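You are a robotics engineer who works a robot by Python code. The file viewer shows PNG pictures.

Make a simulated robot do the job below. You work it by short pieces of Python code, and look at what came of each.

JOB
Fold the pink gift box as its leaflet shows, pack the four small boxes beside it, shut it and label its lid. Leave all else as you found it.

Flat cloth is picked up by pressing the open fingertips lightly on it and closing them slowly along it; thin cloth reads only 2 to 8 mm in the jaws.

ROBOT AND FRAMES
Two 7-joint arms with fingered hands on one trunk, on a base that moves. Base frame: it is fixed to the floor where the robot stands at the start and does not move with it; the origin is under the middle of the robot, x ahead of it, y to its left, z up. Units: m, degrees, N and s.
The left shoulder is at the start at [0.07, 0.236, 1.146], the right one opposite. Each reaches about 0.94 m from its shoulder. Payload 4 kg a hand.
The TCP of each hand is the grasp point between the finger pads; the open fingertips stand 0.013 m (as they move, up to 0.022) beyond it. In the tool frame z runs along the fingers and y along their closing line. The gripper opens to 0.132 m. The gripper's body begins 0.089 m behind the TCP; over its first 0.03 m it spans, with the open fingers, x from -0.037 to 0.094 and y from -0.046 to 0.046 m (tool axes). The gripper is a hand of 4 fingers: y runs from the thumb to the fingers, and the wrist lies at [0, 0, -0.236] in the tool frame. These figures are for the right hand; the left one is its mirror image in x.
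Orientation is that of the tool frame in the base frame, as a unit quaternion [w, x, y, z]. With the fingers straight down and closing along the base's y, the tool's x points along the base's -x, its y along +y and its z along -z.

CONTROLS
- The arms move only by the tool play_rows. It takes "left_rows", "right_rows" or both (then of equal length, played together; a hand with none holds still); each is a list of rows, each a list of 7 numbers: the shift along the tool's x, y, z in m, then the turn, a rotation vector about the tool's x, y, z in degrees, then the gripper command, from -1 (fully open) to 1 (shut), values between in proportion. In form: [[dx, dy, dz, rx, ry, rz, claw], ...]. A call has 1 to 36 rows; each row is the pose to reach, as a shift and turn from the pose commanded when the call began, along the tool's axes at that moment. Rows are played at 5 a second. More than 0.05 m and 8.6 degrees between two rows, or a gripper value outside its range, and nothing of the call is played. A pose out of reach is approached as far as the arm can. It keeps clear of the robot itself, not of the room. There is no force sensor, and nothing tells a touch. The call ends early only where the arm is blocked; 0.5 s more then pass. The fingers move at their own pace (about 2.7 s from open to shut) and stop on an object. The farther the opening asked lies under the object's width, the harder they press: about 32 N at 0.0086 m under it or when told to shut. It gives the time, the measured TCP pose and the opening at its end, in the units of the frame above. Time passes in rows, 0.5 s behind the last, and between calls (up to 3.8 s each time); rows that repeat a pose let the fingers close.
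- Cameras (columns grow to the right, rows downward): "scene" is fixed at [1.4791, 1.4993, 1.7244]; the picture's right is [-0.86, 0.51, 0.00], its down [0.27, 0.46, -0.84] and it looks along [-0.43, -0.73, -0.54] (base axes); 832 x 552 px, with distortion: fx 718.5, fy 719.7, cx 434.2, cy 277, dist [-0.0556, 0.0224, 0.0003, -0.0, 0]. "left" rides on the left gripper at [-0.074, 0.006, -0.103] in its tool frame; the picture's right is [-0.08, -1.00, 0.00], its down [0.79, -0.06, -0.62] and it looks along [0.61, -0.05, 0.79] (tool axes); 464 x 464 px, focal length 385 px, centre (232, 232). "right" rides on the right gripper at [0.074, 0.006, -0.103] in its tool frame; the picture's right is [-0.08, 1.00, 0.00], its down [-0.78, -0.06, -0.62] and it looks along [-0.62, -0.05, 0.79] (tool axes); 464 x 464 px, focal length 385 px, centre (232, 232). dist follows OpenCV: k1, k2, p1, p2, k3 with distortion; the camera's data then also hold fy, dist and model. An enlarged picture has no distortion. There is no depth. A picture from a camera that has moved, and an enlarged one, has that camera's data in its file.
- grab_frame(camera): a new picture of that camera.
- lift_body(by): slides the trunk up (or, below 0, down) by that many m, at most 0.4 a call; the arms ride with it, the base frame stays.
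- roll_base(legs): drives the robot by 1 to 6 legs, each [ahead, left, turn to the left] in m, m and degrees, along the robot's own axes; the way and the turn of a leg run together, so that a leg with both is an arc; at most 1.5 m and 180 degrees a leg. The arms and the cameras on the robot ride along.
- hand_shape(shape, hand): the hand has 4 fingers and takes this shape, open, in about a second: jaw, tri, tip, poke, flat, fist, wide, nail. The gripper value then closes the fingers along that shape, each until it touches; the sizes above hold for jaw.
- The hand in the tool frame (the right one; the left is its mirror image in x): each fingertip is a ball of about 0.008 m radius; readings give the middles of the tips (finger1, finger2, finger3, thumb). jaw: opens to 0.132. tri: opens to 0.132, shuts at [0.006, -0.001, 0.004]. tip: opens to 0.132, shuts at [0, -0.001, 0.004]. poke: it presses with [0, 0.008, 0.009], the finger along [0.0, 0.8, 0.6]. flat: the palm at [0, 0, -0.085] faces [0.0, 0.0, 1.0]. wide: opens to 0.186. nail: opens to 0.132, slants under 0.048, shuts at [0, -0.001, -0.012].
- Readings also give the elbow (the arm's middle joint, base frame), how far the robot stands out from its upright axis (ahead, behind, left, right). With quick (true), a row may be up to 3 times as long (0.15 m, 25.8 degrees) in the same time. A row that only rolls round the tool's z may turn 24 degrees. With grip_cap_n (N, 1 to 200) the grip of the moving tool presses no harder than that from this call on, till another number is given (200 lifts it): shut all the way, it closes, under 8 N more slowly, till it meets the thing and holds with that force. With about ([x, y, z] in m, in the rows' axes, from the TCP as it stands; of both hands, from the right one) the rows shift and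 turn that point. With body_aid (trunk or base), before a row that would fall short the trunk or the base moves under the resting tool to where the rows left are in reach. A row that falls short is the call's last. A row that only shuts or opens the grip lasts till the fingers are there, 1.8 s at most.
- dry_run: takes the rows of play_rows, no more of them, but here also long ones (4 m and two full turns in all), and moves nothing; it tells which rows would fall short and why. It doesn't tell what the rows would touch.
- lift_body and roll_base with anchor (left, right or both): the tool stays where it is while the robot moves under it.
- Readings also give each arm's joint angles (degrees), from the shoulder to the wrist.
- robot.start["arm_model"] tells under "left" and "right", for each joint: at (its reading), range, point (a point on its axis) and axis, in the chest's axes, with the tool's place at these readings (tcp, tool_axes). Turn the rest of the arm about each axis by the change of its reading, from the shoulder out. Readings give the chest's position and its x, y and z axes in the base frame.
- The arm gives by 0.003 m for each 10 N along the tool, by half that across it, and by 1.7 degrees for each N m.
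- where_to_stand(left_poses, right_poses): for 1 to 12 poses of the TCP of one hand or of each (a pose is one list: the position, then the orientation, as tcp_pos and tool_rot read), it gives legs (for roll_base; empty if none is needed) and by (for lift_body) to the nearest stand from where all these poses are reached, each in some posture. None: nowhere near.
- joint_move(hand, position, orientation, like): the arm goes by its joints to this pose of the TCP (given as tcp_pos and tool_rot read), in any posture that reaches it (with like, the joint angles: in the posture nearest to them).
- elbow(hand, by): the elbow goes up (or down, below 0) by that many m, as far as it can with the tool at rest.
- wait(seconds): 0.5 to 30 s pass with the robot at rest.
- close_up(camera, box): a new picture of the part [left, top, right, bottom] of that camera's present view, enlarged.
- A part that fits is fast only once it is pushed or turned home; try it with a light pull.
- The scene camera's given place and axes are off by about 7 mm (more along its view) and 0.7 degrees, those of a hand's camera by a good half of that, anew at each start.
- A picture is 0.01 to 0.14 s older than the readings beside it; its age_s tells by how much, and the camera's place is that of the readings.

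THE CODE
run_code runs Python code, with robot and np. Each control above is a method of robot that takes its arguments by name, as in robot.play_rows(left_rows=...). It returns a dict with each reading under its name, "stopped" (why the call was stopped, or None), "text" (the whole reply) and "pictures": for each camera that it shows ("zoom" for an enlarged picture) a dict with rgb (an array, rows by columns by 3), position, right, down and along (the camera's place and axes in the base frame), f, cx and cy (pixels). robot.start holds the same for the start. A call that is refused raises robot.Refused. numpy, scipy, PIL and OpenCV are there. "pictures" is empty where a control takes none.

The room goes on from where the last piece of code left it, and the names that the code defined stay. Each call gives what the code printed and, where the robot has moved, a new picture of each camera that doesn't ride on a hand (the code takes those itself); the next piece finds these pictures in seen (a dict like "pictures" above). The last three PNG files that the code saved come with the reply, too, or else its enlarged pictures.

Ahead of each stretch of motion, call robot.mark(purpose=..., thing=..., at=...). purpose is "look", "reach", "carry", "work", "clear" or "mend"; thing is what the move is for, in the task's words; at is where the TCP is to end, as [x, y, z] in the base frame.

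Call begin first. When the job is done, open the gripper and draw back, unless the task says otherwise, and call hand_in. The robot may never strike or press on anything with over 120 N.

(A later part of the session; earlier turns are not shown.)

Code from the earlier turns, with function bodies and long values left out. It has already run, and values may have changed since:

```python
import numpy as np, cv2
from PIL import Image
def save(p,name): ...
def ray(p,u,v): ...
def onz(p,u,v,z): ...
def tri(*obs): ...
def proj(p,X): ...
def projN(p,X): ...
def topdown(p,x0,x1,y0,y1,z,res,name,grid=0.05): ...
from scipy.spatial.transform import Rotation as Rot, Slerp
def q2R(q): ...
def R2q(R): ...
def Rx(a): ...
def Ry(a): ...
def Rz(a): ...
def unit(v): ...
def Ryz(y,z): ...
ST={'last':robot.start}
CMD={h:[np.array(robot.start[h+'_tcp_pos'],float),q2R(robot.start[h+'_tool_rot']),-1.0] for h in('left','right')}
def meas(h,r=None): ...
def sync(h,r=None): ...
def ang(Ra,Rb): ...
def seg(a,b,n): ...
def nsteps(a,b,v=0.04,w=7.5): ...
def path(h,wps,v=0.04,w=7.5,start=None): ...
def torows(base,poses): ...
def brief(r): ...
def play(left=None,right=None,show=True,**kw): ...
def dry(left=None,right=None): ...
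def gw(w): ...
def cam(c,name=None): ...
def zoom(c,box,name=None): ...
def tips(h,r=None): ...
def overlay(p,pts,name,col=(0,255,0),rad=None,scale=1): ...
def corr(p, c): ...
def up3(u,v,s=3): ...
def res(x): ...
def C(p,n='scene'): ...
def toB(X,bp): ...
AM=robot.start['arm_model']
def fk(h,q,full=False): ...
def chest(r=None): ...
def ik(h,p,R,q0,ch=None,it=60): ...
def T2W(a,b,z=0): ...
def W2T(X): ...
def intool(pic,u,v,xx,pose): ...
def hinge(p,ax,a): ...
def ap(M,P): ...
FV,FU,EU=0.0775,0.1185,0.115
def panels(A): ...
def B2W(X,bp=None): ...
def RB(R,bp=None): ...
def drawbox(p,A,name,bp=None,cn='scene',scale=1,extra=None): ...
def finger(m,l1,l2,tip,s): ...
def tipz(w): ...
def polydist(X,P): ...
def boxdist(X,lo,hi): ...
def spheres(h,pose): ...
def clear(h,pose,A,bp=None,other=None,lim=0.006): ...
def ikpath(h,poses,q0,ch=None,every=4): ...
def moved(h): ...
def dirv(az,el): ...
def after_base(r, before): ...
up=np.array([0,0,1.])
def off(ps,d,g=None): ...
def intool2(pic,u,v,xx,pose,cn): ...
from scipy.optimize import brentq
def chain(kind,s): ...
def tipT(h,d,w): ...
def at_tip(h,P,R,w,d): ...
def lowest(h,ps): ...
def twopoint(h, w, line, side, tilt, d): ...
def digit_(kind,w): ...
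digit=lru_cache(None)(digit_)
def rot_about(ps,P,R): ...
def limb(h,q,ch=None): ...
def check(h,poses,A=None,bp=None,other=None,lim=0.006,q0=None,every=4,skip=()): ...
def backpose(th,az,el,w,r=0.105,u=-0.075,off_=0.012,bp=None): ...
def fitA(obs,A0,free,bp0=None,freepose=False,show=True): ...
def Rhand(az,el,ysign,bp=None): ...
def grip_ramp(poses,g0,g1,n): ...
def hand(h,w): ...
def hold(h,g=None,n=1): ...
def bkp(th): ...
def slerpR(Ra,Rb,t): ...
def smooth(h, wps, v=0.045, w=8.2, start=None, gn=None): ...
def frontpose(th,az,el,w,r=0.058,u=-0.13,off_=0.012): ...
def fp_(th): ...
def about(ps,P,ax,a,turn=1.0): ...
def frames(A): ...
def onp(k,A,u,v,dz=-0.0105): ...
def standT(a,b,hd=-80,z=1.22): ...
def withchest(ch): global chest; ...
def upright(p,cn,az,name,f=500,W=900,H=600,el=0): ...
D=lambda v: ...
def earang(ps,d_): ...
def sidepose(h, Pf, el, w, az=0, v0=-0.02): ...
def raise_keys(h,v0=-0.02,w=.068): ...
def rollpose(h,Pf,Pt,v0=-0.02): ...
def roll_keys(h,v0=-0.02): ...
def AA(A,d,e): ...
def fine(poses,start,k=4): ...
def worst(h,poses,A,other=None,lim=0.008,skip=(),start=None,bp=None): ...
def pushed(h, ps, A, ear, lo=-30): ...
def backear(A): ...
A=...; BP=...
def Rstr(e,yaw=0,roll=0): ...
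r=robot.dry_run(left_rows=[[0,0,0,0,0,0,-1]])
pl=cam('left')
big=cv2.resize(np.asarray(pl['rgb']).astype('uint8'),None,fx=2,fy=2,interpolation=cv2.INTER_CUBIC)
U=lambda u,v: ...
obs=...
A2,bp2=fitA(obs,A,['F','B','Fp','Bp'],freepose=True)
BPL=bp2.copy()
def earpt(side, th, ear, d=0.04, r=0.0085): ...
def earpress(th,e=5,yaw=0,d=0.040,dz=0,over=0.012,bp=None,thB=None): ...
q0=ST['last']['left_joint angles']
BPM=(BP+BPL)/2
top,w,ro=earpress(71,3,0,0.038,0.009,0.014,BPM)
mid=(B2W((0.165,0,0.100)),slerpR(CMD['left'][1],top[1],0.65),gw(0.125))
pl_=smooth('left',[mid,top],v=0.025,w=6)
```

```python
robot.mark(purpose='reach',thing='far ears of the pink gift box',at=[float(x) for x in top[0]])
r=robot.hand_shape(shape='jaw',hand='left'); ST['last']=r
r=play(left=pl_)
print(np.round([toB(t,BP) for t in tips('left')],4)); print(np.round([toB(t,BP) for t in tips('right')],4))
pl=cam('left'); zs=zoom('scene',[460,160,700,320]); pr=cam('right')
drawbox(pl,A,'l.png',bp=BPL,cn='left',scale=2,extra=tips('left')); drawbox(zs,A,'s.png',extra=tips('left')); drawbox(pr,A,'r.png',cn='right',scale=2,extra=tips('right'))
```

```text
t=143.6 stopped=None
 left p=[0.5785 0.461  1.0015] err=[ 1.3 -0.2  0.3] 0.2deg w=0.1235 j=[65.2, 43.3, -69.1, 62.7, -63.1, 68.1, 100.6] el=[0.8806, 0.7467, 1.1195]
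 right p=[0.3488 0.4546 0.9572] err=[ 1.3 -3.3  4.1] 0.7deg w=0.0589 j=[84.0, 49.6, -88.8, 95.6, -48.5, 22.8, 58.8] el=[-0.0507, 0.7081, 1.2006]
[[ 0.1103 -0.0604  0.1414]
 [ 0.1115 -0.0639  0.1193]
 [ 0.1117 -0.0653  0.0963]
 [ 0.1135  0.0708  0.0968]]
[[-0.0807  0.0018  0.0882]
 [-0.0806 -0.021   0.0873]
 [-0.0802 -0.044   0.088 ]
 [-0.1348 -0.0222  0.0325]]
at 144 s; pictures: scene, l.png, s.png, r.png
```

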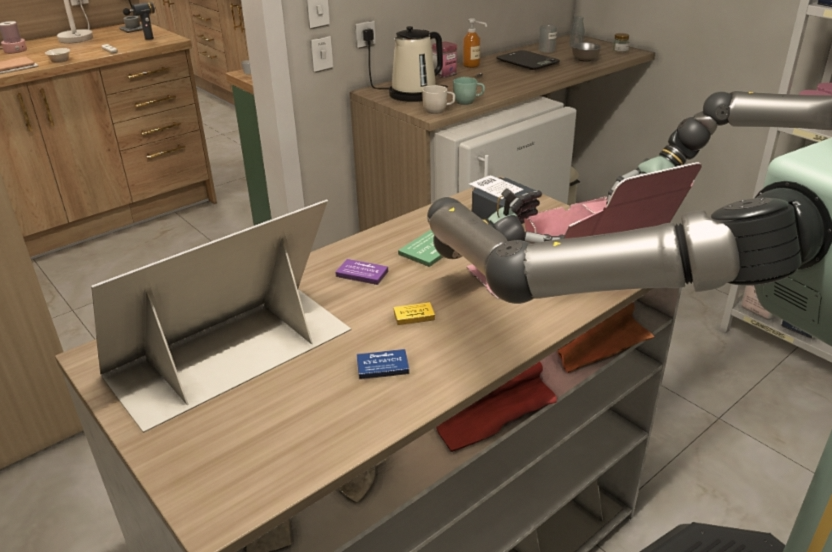

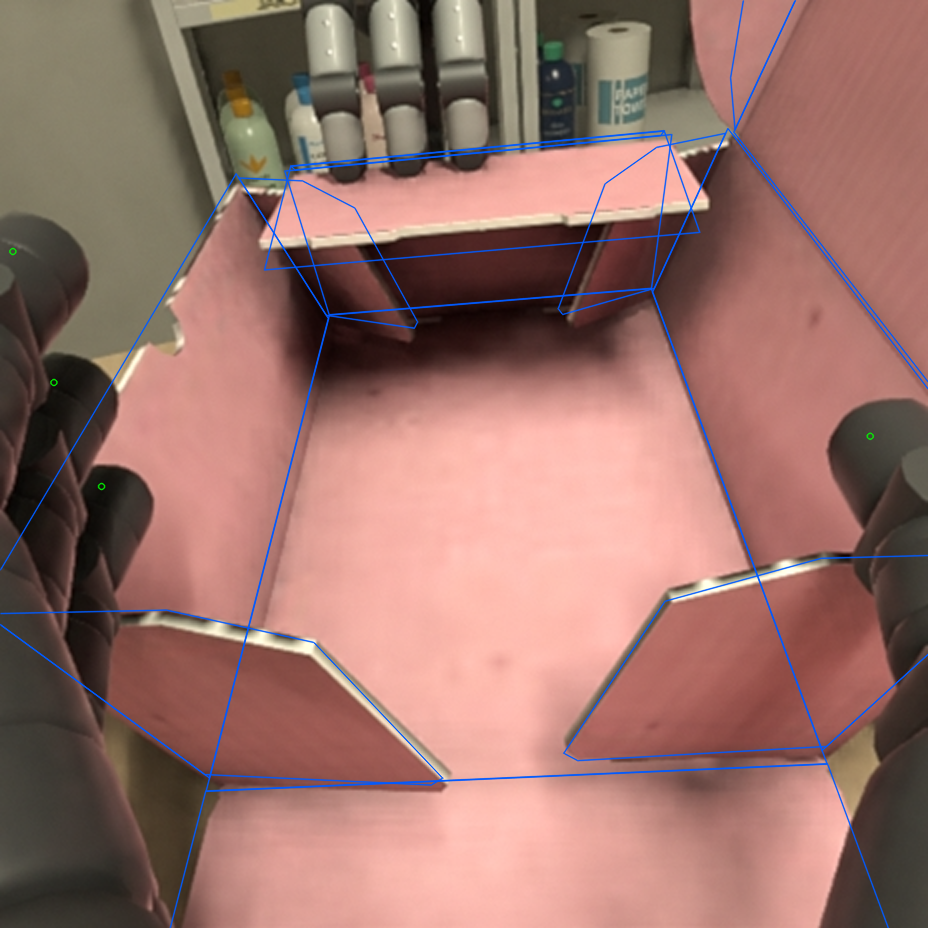

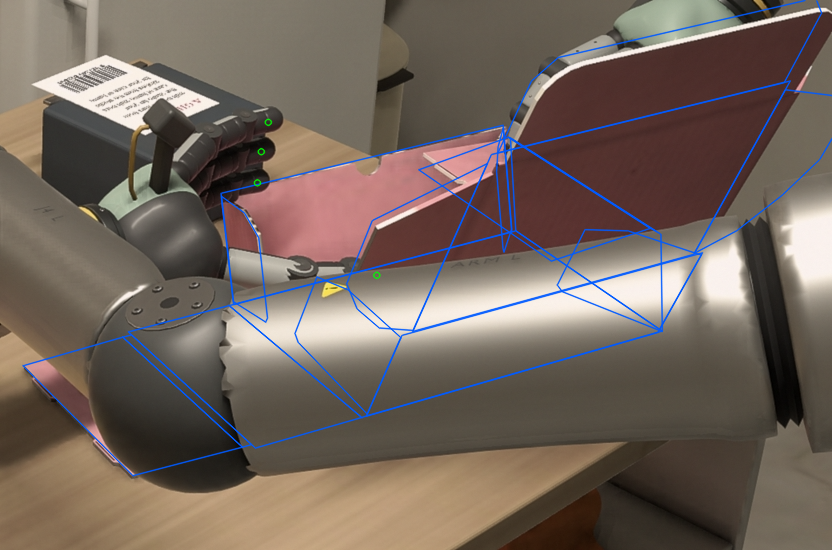

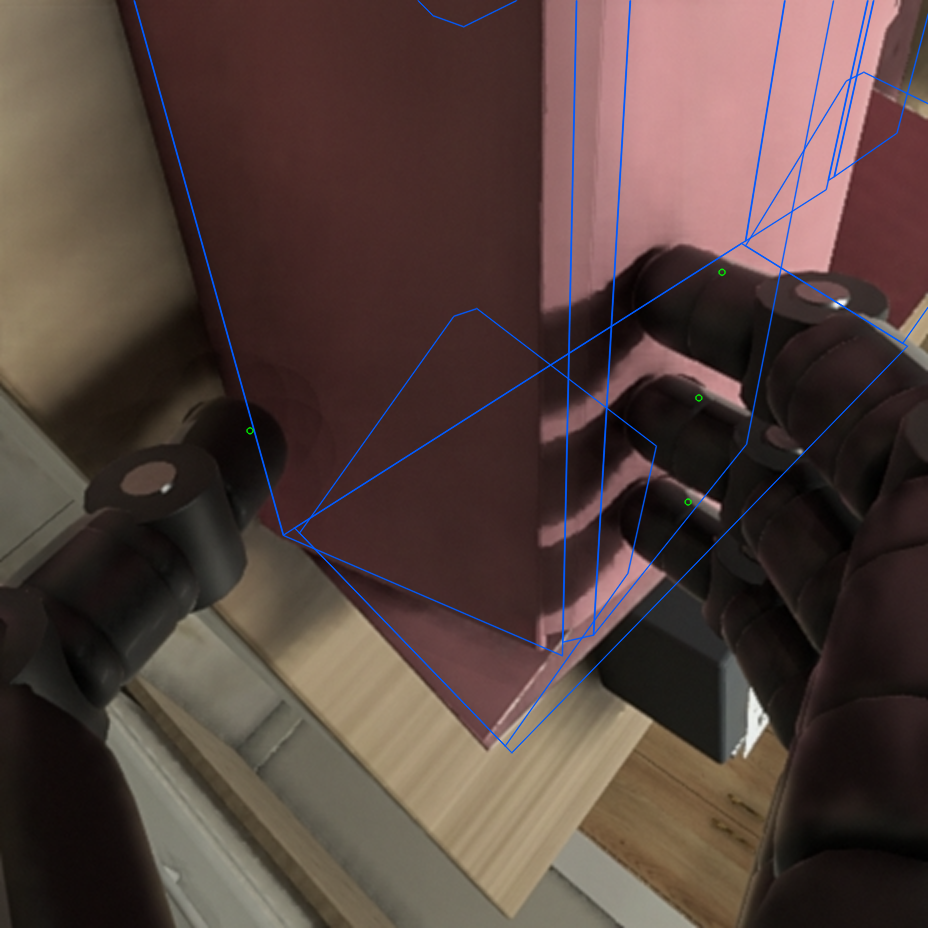

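```python
obs=[('left',pl,'Im',1,*U(262,243)),('left',pl,'Im',2,*U(708,204)),('left',pl,'F',3,*U(238,187)),('left',pl,'B',3,*U(733,140)),('left',pl,'Fm',1,*U(410,340)),('left',pl,'Bm',1,*U(570,322)),
('left',pl,'Fp',3,*U(316,643)),('left',pl,'Bp',3,*U(668,592)),('left',pl,'Fp',4,*U(160,614)),('left',pl,'Bp',4,*U(826,553)),('left',pl,'Fp',2,*U(450,776)),('left',pl,'Bp',2,*U(564,745))]
A3,bp3=fitA(obs,A,['F','B','Fp','Bp','Fm','Bm','Im'],bp0=BPL,freepose=True)
K=roll_keys('right')
Aup=dict(A,F=90,B=90,Fm=90,Bm=90,Om=90)
for ps_,a in K:
    Ai=dict(Aup,Sm=a['S'],Im=a['I']); print(a,np.round(toB(ps_[0],BP),3),clear('right',ps_,Ai,lim=0.012))
print(np.round(toB(CMD['right'][0],BP),3), clear('right',tuple(CMD['right']),dict(A,B=90),lim=0.012))
check('right',[k[0] for k in K],[dict(Aup,Sm=a['S'],Im=a['I']) for _,a in K],every=1,lim=-1)
```

```text
{'F': 70.2, 'B': 70.6, 'Fp': 79.3, 'Bp': 84.5, 'Fm': 136.3, 'Bm': 133.5, 'Im': 29.8} [ 0.4693  0.4715  0.8937 -5.1483] res mm [-1.6  0.5  1.5  0.1 -1.4 -3.2  0.5 -3.3 -0.6 -0.6  0.2 -0.2 -0.7 -0.8 -0.6 -0.6  1.   0.8  0.4  1.6 -0.4  0.4  0.7 -0.6]
20 [0.11  0.    0.139] w 0.074 el -13
44 [0.087 0.    0.131] w 0.075 el -29
70 [0.068 0.    0.113] w 0.071 el -45
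95 [0.06  0.    0.089] w 0.065 el -60
118 [0.062 0.    0.068] w 0.055 el -72
140 [0.072 0.    0.05 ] w 0.042 el -81
158 [0.084 0.    0.041] w 0.030 el -86
{'O': 90, 'S': 10, 'I': 10} [-0.125 -0.02   0.096] ['thtip/Fm 9', 'thtip/Om 5', 'f1tip/Im 3', 'f2tip/Im 3', 'f3tip/Im 3']
{'O': 90, 'S': 22, 'I': 22} [-0.113 -0.02   0.093] ['thtip/Fm 9', 'thtip/Om 6', 'f1tip/Im 4', 'f2tip/Im 4', 'f3tip/Im 4']
{'O': 90, 'S': 34, 'I': 36} [-0.102 -0.02   0.086] ['thtip/Fm 8', 'cam/Wm 2', 'thtip/Om 5', 'f1tip/Im 4', 'f2tip/Im 4', 'f3tip/Im 4']
{'O': 90, 'S': 45, 'I': 50} [-0.098 -0.02   0.073] ['thtip/Fm 9', 'cam/Wm 2', 'thtip/Om 5', 'f1tip/Im 3', 'f2tip/Im 3', 'f3tip/Im 3']
{'O': 90, 'S': 52, 'I': 66} [-0.097 -0.02   0.061] ['thtip/Fm 8', 'cam/L 9', 'cam/Wm 2', 'thtip/Om 5', 'f1tip/Im 4', 'f2tip/Im 4', 'f3tip/Im 4']
{'O': 90, 'S': 58, 'I': 82} [-0.101 -0.02   0.051] ['thtip/Fm 8', 'cam/L 2', 'cam/Wm 2', 'thtip/Om 4', 'f1tip/Im 4', 'f2tip/Im 4', 'f3tip/Im 4']
{'O': 90, 'S': 64, 'I': 94} [-0.107 -0.02   0.044] ['thtip/Fm 8', 'cam/L 2', 'cam/Wm 2', 'thtip/Om 5', 'f1tip/Im 3', 'f2tip/Im 3', 'f3tip/Im 3']
[-0.112 -0.019  0.059] ['f3tip/Fm 9', 'cam/Wm 5', 'f1tip/Sm 7', 'f2tip/Sm 7', 'f3tip/Sm 7', 'f1tip/Im -4', 'f2tip/Im -4', 'f3tip/Im -3']
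r 0 [ 65  58 -80  94 -22  41  58]  []
r 1 [ 77  55 -84  97 -36  31  59]  []
r 2 [ 87  48 -88  97 -51  21  63]  []
r 3 [ 93  39 -92  93 -62  16  66]  []
r 4 [ 97  30 -96  89 -71  14  69]  []
r 5 [ 100   24 -100   84  -76   13   69]  []
r 6 [ 100   20 -102   82  -79   12   70]  []
at 144 s; pictures: none, as the robot has not moved
```

```python
A.update(F=70.5,B=70.5,Fp=78,Bp=82,Fm=135,Bm=134,Im=30)
V0=-0.028
EP=lambda th,dz=0,d=0.038:earpress(th,3,0,d,dz,0.014,BPM)[0]
pl_=[EP(71,0.003),EP(72,-0.001),EP(74,-0.002),EP(76,-0.002)]+[EP(78,-0.002)]*6
cR=tuple(CMD['right'])
e1=rollpose('right',(0.079,0.094),np.array([0.134,0.037]),-0.022)[0]; e2=rollpose('right',(0.075,0.108),np.array([0.132,0.045]),-0.026)[0]; e3=rollpose('right',(0.077,0.122),np.array([0.131,0.05]),V0)[0]
pr_=[cR]*4+smooth('right',[e1,e2,e3],v=0.009,w=3)
print(len(pr_),worst('right',pr_,dict(A,B=80),lim=0.008),worst('left',pl_,dict(A,B=80,F=80),lim=0.008))
robot.mark(purpose='work',thing='front and back walls and near side wall of the pink gift box',at=[float(x) for x in pl_[-1][0]])
r=play(left=pl_,right=pr_)
print(np.round([toB(t,BP) for t in tips('left')],4)); print(np.round([toB(t,BP) for t in tips('right')],4))
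pl=cam('left'); zs=zoom('scene',[460,160,700,320]); pr=cam('right')
def big(p,name,s=2): Image.fromarray(cv2.resize(np.asarray(p['rgb']).astype('uint8'),None,fx=s,fy=s,interpolation=cv2.INTER_CUBIC)).save(name)
big(pl,'l.png'); drawbox(zs,dict(A,F=78,B=78,Om=90,Sm=28,Im=28,Fm=90,Bm=90),'s.png',extra=tips('left')); big(pr,'r.png')
```

```text
9 {'f1tip/Sm': (7.0, -0.8), 'f2tip/Sm': (7.0, -0.8), 'f3tip/Sm': (7.0, -0.8), 'f1tip/Im': (-6.0, -0.8), 'f2tip/Im': (-6.0, -0.8), 'f3tip/Im': (-6.0, -0.8)} {'f3tip/Fp': (-1.0, 3.8), 'thtip/Bp': (0.0, 3.8), 'f3/Fp': (2.0, 3.5), 'th/Bp': (7.0, 3.0)}
t=146.9 stopped=None
 left p=[0.5792 0.4604 0.989 ] err=[ 3.3 -1.1  0.5] 0.4deg w=0.0896 j=[65.4, 42.6, -71.7, 61.1, -61.8, 69.8, 98.1] el=[0.8753, 0.7433, 1.1193]
 right p=[0.3528 0.4483 0.9824] err=[ 1.3  0.2 -1.1] 0.1deg w=0.0721 j=[81.5, 51.9, -85.2, 95.9, -44.3, 26.1, 59.8] el=[-0.0605, 0.7171, 1.1929]
[[ 0.1114 -0.0443  0.1278]
 [ 0.1131 -0.048   0.1061]
 [ 0.1143 -0.0516  0.0827]
 [ 0.1157  0.0562  0.0849]]
[[-0.0762 -0.0048  0.121 ]
 [-0.0759 -0.0276  0.1214]
 [-0.076  -0.0507  0.1211]
 [-0.1299 -0.0277  0.0505]]
at 147 s; pictures: scene, l.png, s.png, r.png
```

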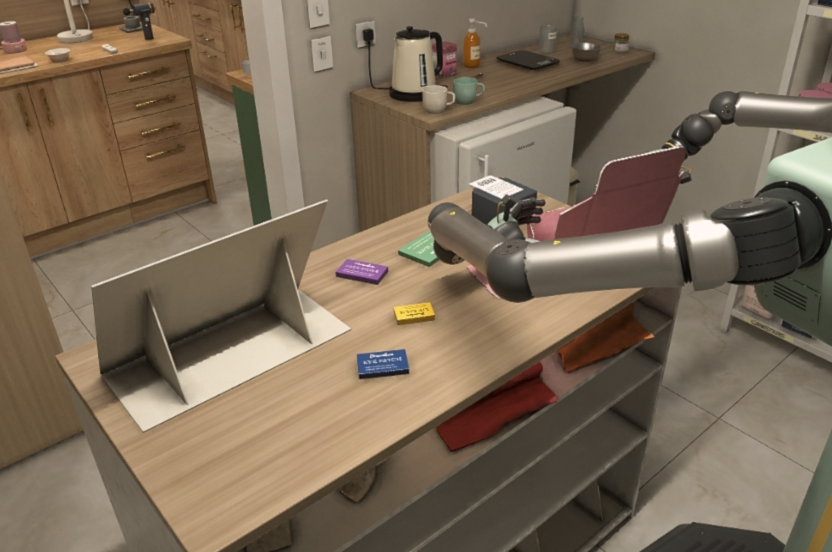

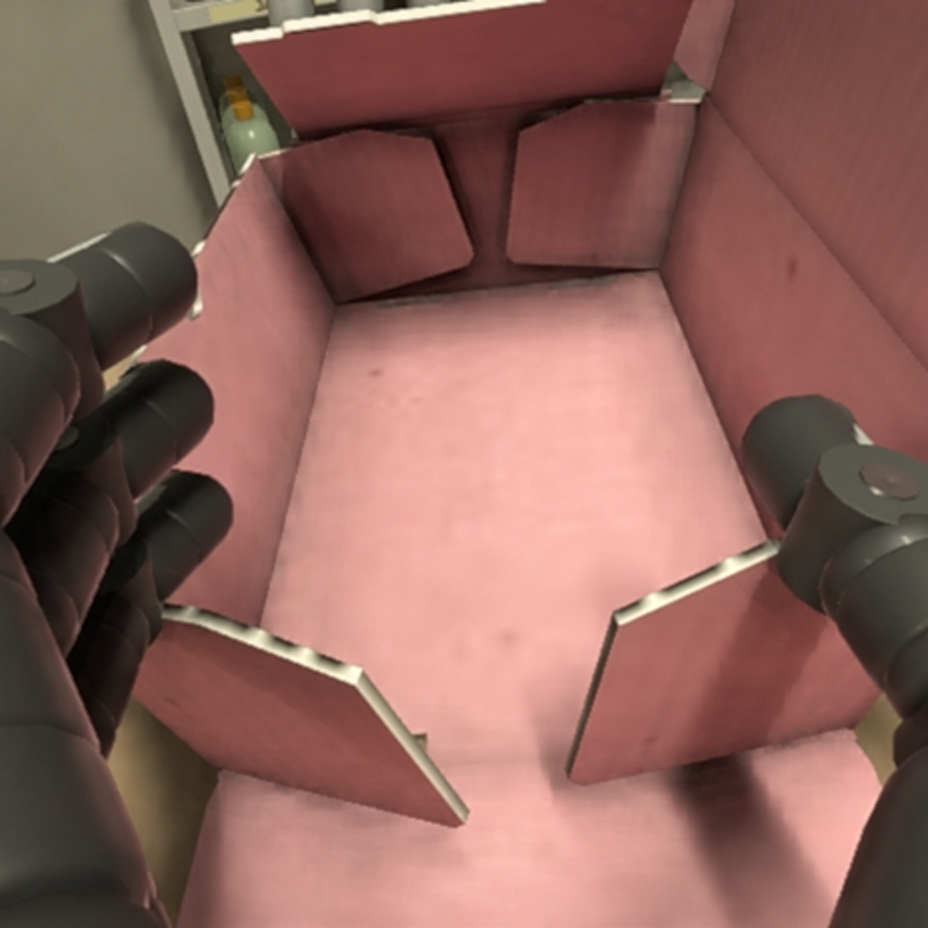

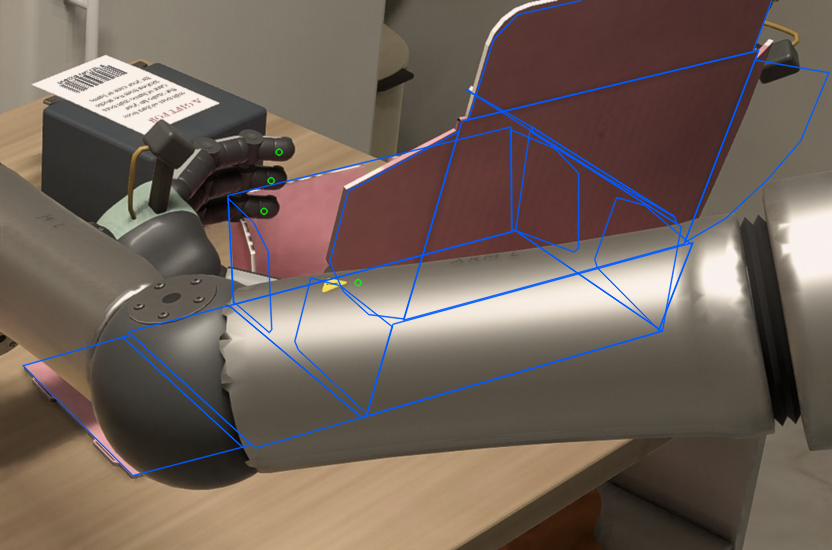

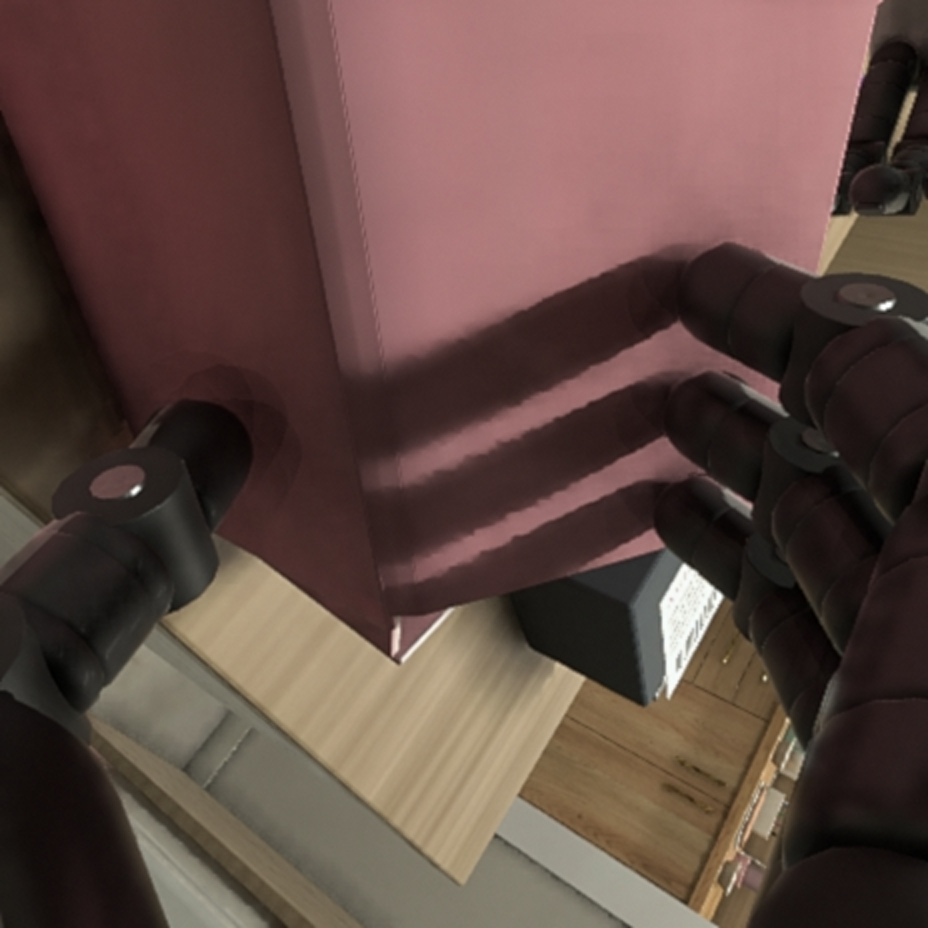

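```python
zs2=zoom('scene',[620,120,740,220]); drawbox(zs2,dict(A,F=78,B=78,Om=90,Sm=28,Im=28,Fm=90,Bm=90,Wm=50),'s.png')
obs=[('left',pl,'F',3,*U(255,157)),('left',pl,'B',3,*U(706,92)),('left',pl,'Fm',2,*U(473,255)),('left',pl,'Bm',2,*U(506,255)),('left',pl,'Fm',3,*U(432,139)),('left',pl,'Bm',3,*U(517,130)),
('left',pl,'Fp',3,*U(360,672)),('left',pl,'Bp',3,*U(616,614)),('left',pl,'Fp',4,*U(190,610)),('left',pl,'Bp',4,*U(775,545)),('left',pl,'Fp',2,*U(468,815)),('left',pl,'Bp',2,*U(568,772)),('left',pl,'Im',1,*U(235,40)),
('left',pl,'Fm',0,*U(335,301)),('left',pl,'Bm',0,*U(660,270)),('left',pl,'Fp',0,*U(222,768)),('left',pl,'Bp',0,*U(852,728))]
A3,bp3=fitA(obs,dict(A,Om=90,Sm=28),['F','B','Fp','Bp','Fm','Bm','Im'],bp0=BPL,freepose=True)
drawbox(pl,dict(A3,Wm=50),'l.png',bp=bp3,cn='left',scale=2,extra=tips('left'))
```

```text
{'F': 78.0, 'B': 80.6, 'Fp': 70.9, 'Bp': 77.9, 'Fm': 97.8, 'Bm': 95.0, 'Im': 29.6} [ 0.467   0.4711  0.8937 -5.0648] res mm [-1.6 -4.5  0.5 -2.8 -0.8  0.1  1.5 -0.5 -1.4 -0.9  1.4 -0.5 -1.5 -0.7 -0.8  0.   2.6  0.9 -0.6 -0.6 -1.   0.3  0.9  0.7 -1.6  0.2 -2.  -0.8  2.2
 -3.  -5.5 -0.3  5.6 -1.1]
at 147 s; pictures: s.png, l.png
```

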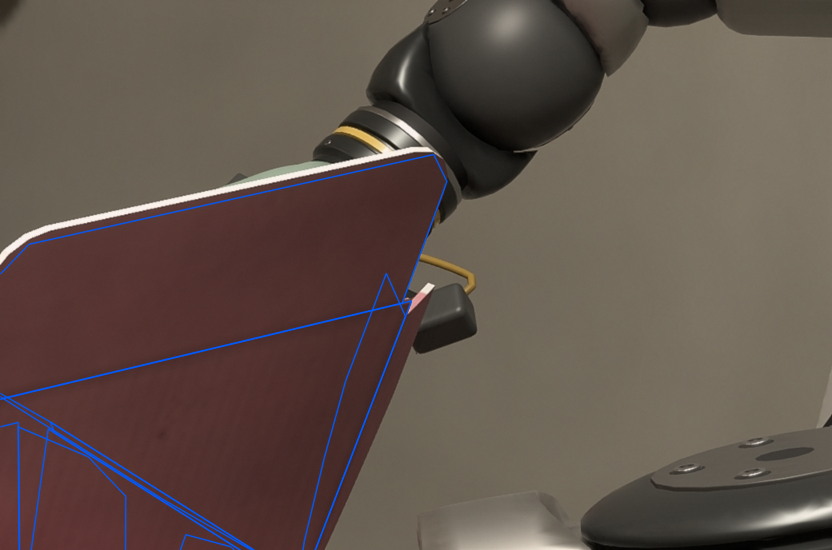

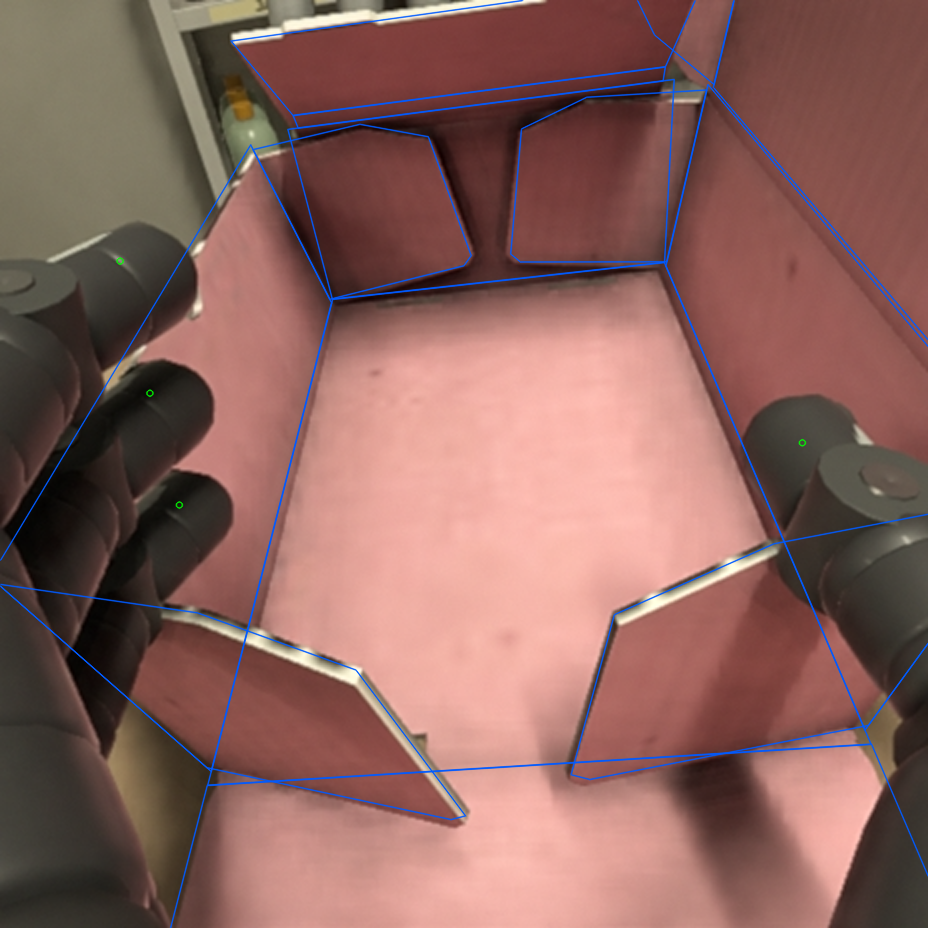

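```python
A4,_=fitA([('scene',zs2,'Wm',4,433,287),('scene',zs2,'T',4,*(30,236)),('scene',zs2,'T',3,*(30,236))][:1],dict(A,B=79,Wm=40),['Wm']); 
A.update(F=78,B=79.5,Om=91,Sm=28,Im=29,Fm=97,Bm=95,Fp=71,Bp=77,Wm=float(A4['Wm']))
def lean(ps,h,a,w=None):
    # lean the hand about its closing line (through the tips), wrist toward -v for a>0
    ax=ps[1][:,1]; s=np.sign((np.cross(ax,-ps[1][:,2]))@D((0,-1,0))); R=Rot.from_rotvec(ax*s*np.radians(a)).as_matrix(); c=ps[0]+ps[1]@[0,0,.005]
    return (c+R@(ps[0]-c),R@ps[1],ps[2])
Aup=dict(A,F=91,B=91,Fm=90,Bm=90,Om=90)
print('now',clear('right',tuple(CMD['right']),Aup,lim=0.012))
import io,contextlib
for v0 in (-0.02,-0.028):
  with contextlib.redirect_stdout(io.StringIO()): K=roll_keys('right',v0)
  for ln in (10,18,25):
    q=ST['last']['right_joint angles']; print('v0',v0,'lean',ln)
    for ps_,a in K[2:]:
        p2=lean(ps_,'right',ln); Ai=dict(Aup,Sm=a['S'],Im=a['I']); q,er,_=ik('right',p2[0],p2[1],q)
        print('   ',a['S']+a['I'],np.round(q).astype(int),round(er,3),[c for c in clear('right',p2,Ai,lim=0.012) if 'tip/Im' not in c and 'thtip' not in c])
```

```text
{'Wm': 32.2} [ 0.4609  0.4668  0.8937 -4.9497] res mm [ 0.2 -0.6]
now ['thtip/Fm 8', 'cam/Wm 11', 'thtip/Om 5', 'f1tip/Im 3', 'f2tip/Im 3', 'f3tip/Im 3']
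v0 -0.02 lean 10
    70 [ 89  42 -91  85 -58  35  56] 0.0 ['cam/Wm 1']
    95 [ 95  33 -96  81 -67  30  59] 0.0 ['cam/Wm -11']
    118 [  99   25 -101   76  -74   27   60] 0.0 ['cam/Wm 2']
    140 [ 101   18 -105   71  -79   27   60] 0.0 ['cam/Wm 10']
    158 [ 101   14 -108   68  -81   26   60] 0.0 []
v0 -0.02 lean 18
    70 [ 92  35 -96  73 -63  47  48] 0.0 []
    95 [  98   26 -103   69  -71   42   51] 0.0 ['cam/Wm 3']
    118 [ 101   17 -109   63  -77   41   52] 0.0 []
    140 [ 102   10 -115   57  -81   42   51] 0.0 []
    158 [ 103    5 -121   54  -82   45   51] 0.0 ['f3/F 10']
v0 -0.02 lean 25
    70 [  95   26 -106   60  -68   60   39] 0.0 ['f3/Im 11']
    95 [ 100   17 -114   55  -74   58   42] 0.0 []
    118 [ 103    7 -125   49  -78   61   42] 0.0 []
    140 [ 103   -2 -138   43  -79   69   42] 0.0 ['f3/F 7']
    158 [ 104   -5 -145   45  -74   71   48] 0.001 ['f3/F 3']
v0 -0.028 lean 10
    70 [ 89  41 -91  82 -58  36  54] 0.0 ['cam/Wm 3']
    95 [ 96  32 -97  79 -67  31  57] 0.0 ['cam/Wm -4']
    118 [  99   24 -102   73  -74   28   59] 0.0 ['cam/Wm 9']
    140 [ 101   16 -106   68  -79   28   59] 0.0 ['f3/F 11']
    158 [ 102   13 -109   65  -81   28   58] 0.0 ['f3/F 8']
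v0 -0.028 lean 18
    70 [ 93  34 -97  70 -64  48  46] 0.0 []
    95 [  98   25 -104   66  -71   44   49] 0.0 ['cam/Wm 10']
    118 [ 101   16 -111   60  -77   43   50] 0.0 ['f3/F 12']
    140 [ 102    8 -118   53  -81   45   49] 0.0 ['f3/F 6']
    158 [ 103    3 -124   51  -81   48   49] 0.0 ['f3/F 2']
v0 -0.028 lean 25
    70 [  96   24 -109   57  -68   63   37] 0.0 ['f3/Im 11']
    95 [ 101   15 -118   52  -73   62   40] 0.0 []
    118 [ 103    4 -130   45  -76   66   41] 0.0 ['f3/F 8']
    140 [ 103   -4 -144   41  -75   74   44] 0.0 ['f3/F 1']
    158 [ 104   -5 -144   44  -75   70   47] 0.006 ['f3/F -3']
at 147 s; pictures: none, as the robot has not moved
```

```python
A.update(Fp=78,Bp=82)   # same arc as before
V0=-0.019
with contextlib.redirect_stdout(io.StringIO()): K=roll_keys('right',V0)
KR=[lean(k[0],'right',20) for k in K]
pl_=[off(EP(th,dz),D((du,0,0))) for th,dz,du in ((80,-.002,-.001),(82.5,-.002,-.002),(85,-.0025,-.003),(87.5,-.003,-.004),(90,-.003,-.004))]; pl_+=[pl_[-1]]*1
A.update(Fp=71,Bp=77)
e4=lean(rollpose('right',(0.075,0.120),np.array([0.131,0.05]),V0)[0],'right',20)
pr_=path('right',[e4],v=0.01,w=3.5)
print(len(pr_),worst('right',pr_,dict(A,B=90,F=90),lim=0.008),worst('left',pl_,dict(A,B=90,F=90),lim=0.008))
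robot.mark(purpose='work',thing='front and back walls of the pink gift box',at=[float(x) for x in pl_[-1][0]])
r=play(left=pl_,right=pr_)
print(np.round([toB(t,BP) for t in tips('left')],4)); print(np.round([toB(t,BP) for t in tips('right')],4))
pl=cam('left'); zs=zoom('scene',[460,120,740,306]); pr=cam('right')
big(pl,'l.png'); drawbox(zs,dict(A,F=90,B=90,Om=90,Sm=28,Im=28,Fm=90,Bm=90),'s.png',extra=tips('left')); big(pr,'r.png')
```

```text
6 {'thtip/Om': (6.0, -0.8), 'f1tip/Im': (5.0, -0.8), 'f2tip/Im': (2.0, 4.2), 'f3tip/Im': (-5.0, 4.8)} {'f3/Fp': (-3.0, 4.0), 'f3tip/Fp': (3.0, -0.8), 'thtip/Bp': (-1.0, 3.5), 'th/Bp': (-1.0, 3.5)}
t=148.5 stopped=None
 left p=[0.5746 0.4609 0.9836] err=[ 1.6 -1.3  2.2] 0.2deg w=0.0482 j=[64.8, 42.7, -71.9, 62.1, -59.3, 69.2, 94.4] el=[0.8786, 0.7419, 1.1168]
 right p=[0.3554 0.4538 0.9816] err=[ 2.1 -1.5 -0.7] 0.3deg w=0.0722 j=[90.5, 36.6, -96.8, 71.6, -60.1, 52.5, 44.9] el=[0.0159, 0.6599, 1.225]
[[ 0.1071 -0.0202  0.1202]
 [ 0.109  -0.0264  0.0992]
 [ 0.1081 -0.036   0.078 ]
 [ 0.1098  0.0362  0.0796]]
[[-0.0794  0.0013  0.1242]
 [-0.073  -0.0199  0.1199]
 [-0.066  -0.041   0.1136]
 [-0.1292 -0.0209  0.0507]]
at 148 s; pictures: scene, l.png, s.png, r.png
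```

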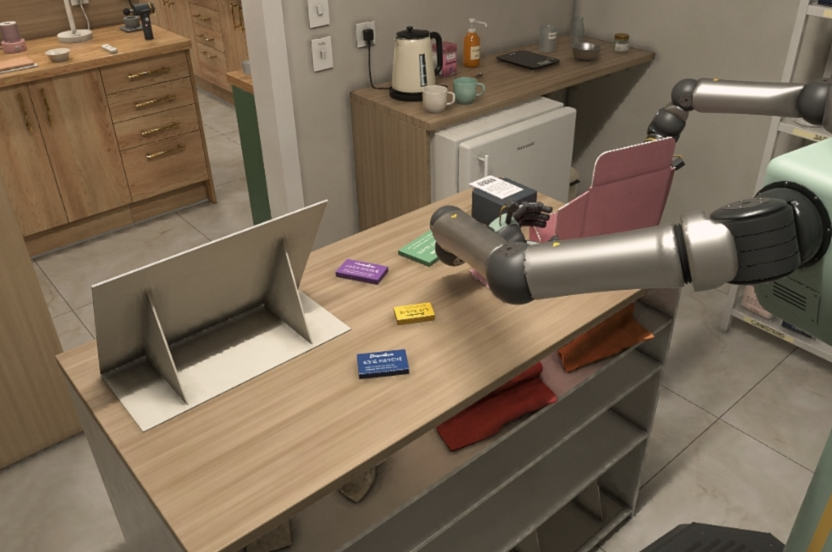

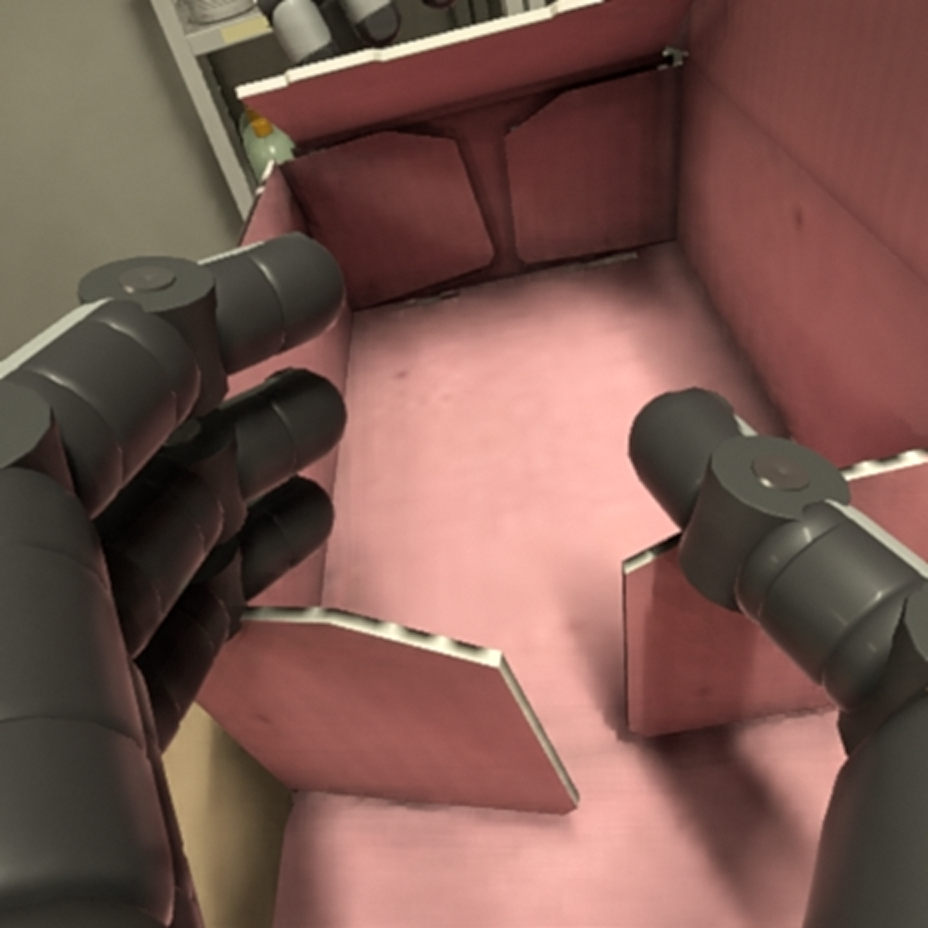

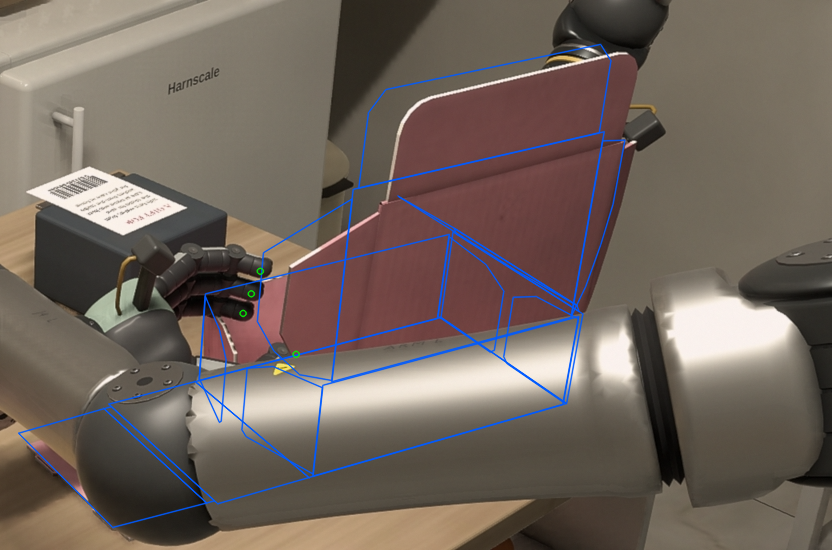

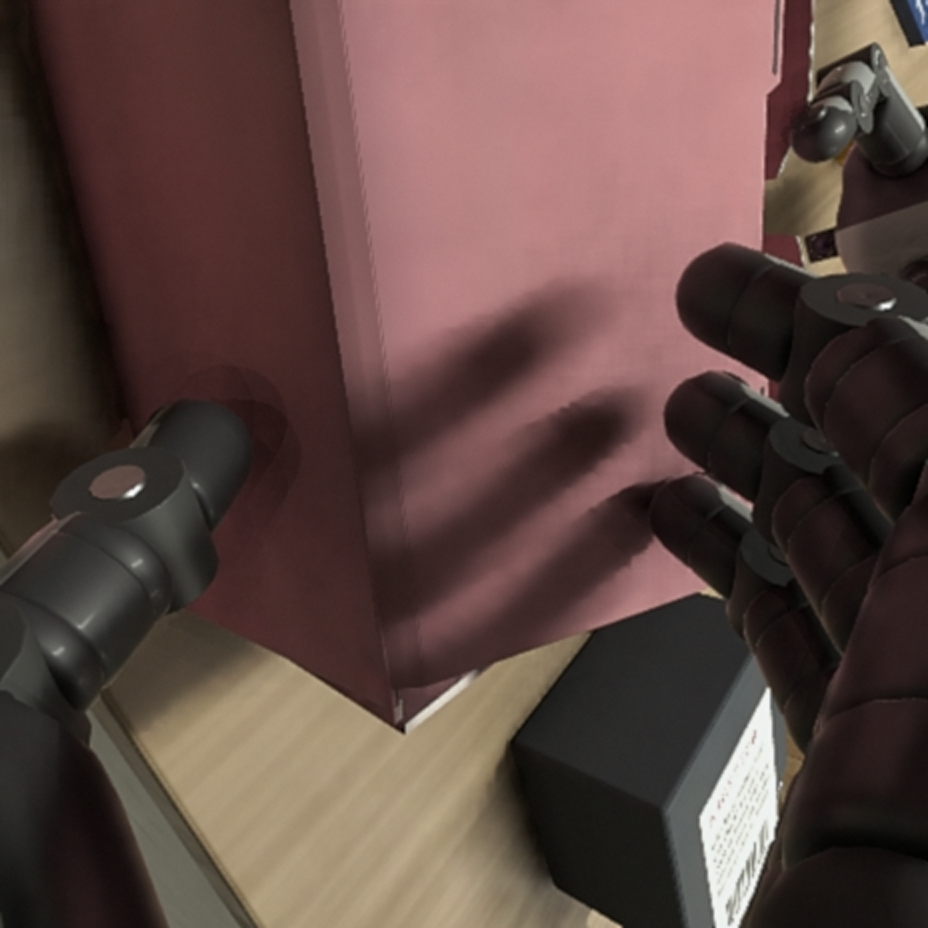

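```python
obs=[('left',pl,'F',3,*U(274,166)),('left',pl,'B',3,*U(686,56)),('left',pl,'Fm',2,*U(496,252)),('left',pl,'Bm',2,*U(517,254)),('left',pl,'Fm',3,*U(453,140)),('left',pl,'Bm',3,*U(507,133)),
('left',pl,'Fp',3,*U(500,653)),('left',pl,'Bp',3,*U(625,565)),('left',pl,'Fp',4,*U(325,610)),('left',pl,'Fp',2,*U(578,800)),('left',pl,'Bp',2,*U(627,725)),('left',pl,'Im',1,*U(238,92))]
A3,bp3=fitA(obs,dict(A,Om=90,Sm=28,F=88,B=88),['F','B','Fp','Bp','Fm','Bm','Im'],bp0=BPL,freepose=True)
A4,_=fitA([('scene',zs,'L',2,381,204),('scene',zs,'Wp',4,290,267)],dict(A3),['B'])
A5,_=fitA([('scene',zs,'L',2,381,204),('scene',zs,'Wp',4,290,267)],dict(A3),['L'])
drawbox(pl,A3,'l.png',bp=bp3,cn='left',scale=2,extra=tips('left'))
z3=zoom('left',[110,10,370,200],'l3.png')
```

```text
{'F': 83.7, 'B': 87.5, 'Fp': 77.9, 'Bp': 91.1, 'Fm': 90.7, 'Bm': 87.3, 'Im': 37.5} [ 0.4701  0.475   0.8937 -2.6794] res mm [-1.7 -3.5  0.8 -2.  -1.1  0.9  2.  -0.1  0.1 -1.  -0.3 -0.1 -0.6 -0.7 -1.  -0.1  1.   1.9 -0.8 -0.5  2.  -0.1 -1.2  0.3]
{'B': 82.4} [ 0.4609  0.4668  0.8937 -4.9497] res mm [-1.6  3.8 -4.5  2.6]
{'L': -7.7} [ 0.4609  0.4668  0.8937 -4.9497] res mm [-1.6  4.3 -5.5  2.1]
at 148 s; pictures: l.png, l3.png
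```

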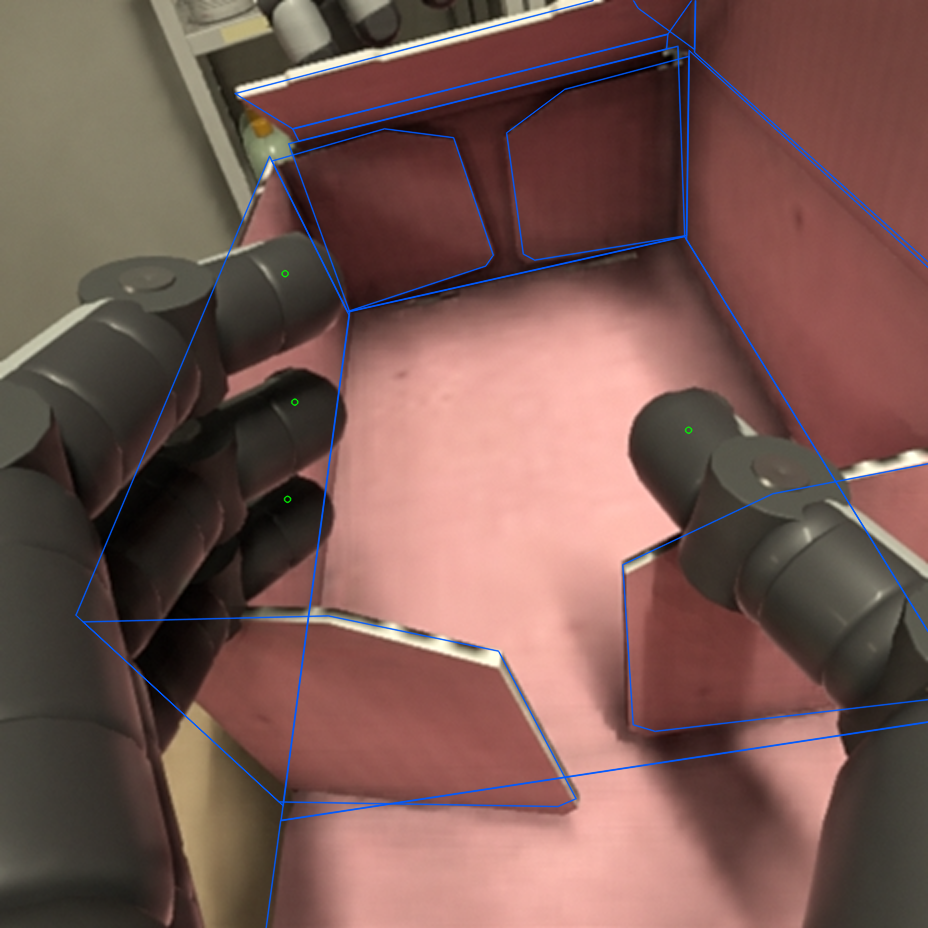

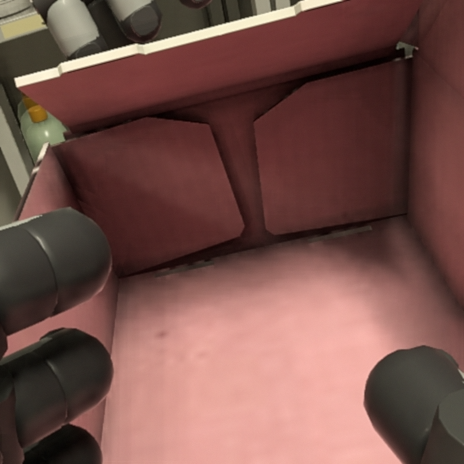

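```python
BP=np.array([0.4635,0.4707,0.8937,-2.6]); A.update(F=84,B=87,Fp=76,Bp=86,Fm=90,Bm=88,Sm=32,Im=33,Om=90,L=-2)
with contextlib.redirect_stdout(io.StringIO()): K=roll_keys('right',V0)
KR=[lean(k[0],'right',20) for k in K]
th=toB(tips('left')[3],BP); cL=tuple(CMD['left'])
l2=about(cL,th,(1,0,0),2.8); print('finger dz',np.round((l2[0]+l2[1]@tipT('left','f3',.047))-(cL[0]+cL[1]@tipT('left','f3',.047)),4))
pl_=path('left',[l2],v=0.001,w=1.0)
pr_=smooth('right',KR[2:6],v=0.008,w=4.5)
print(len(pl_),len(pr_),worst('right',pr_,dict(A,B=90,F=90,L=0),lim=0.008,skip=('/Im',)))
dry(left=pl_,right=pr_)
robot.mark(purpose='work',thing='near inner wall of the pink gift box',at=[float(x) for x in pr_[-1][0]])
r=play(left=pl_,right=pr_)
print(np.round([toB(t,BP) for t in tips('left')],4)); print(np.round([toB(t,BP) for t in tips('right')],4))
pl=cam('left'); zs=zoom('scene',[460,120,740,306]); pr=cam('right')
big(pl,'l.png'); drawbox(zs,dict(A,F=88,B=87,Om=90,Sm=65,Im=80,Fm=90,Bm=90),'s.png',extra=tips('left')); big(pr,'r.png')
```

```text
finger dz [ 0.      0.0003 -0.0033]
3 10 {'thtip/Om': (4.0, 7.0), 'thtip/Fm': (7.0, 8.0)}
every row is in reach
left fingertips at the last pose, as now bent (base frame): [[0.565, 0.437, 1.009], [0.566, 0.431, 0.987], [0.565, 0.423, 0.965], [0.573, 0.494, 0.971]]
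right fingertips at the last pose, as now bent (base frame): [[0.406, 0.475, 0.954], [0.407, 0.454, 0.947], [0.407, 0.432, 0.938], [0.318, 0.457, 0.934]]
t=151.0 stopped=None
 left p=[0.5758 0.4614 0.9833] err=[ 2.8 -0.4  3.5] 1.5deg w=0.0482 j=[65.0, 42.3, -72.3, 61.3, -60.0, 69.6, 95.2] el=[0.8711, 0.7433, 1.1184]
 right p=[0.3632 0.4557 0.9448] err=[1.9 1.1 0.6] 0.4deg w=0.0459 j=[106.1, 6.3, -126.4, 57.5, -73.4, 53.2, 52.5] el=[0.1835, 0.6227, 1.3007]
[[ 0.1049 -0.0289  0.1193]
 [ 0.1065 -0.0345  0.0981]
 [ 0.1067 -0.0409  0.0754]
 [ 0.111   0.03    0.0802]]
[[-0.0693  0.0036  0.0598]
 [-0.0682 -0.0183  0.052 ]
 [-0.0611 -0.0396  0.0452]
 [-0.1275 -0.0186  0.0431]]
at 151 s; pictures: scene, l.png, s.png, r.png
```

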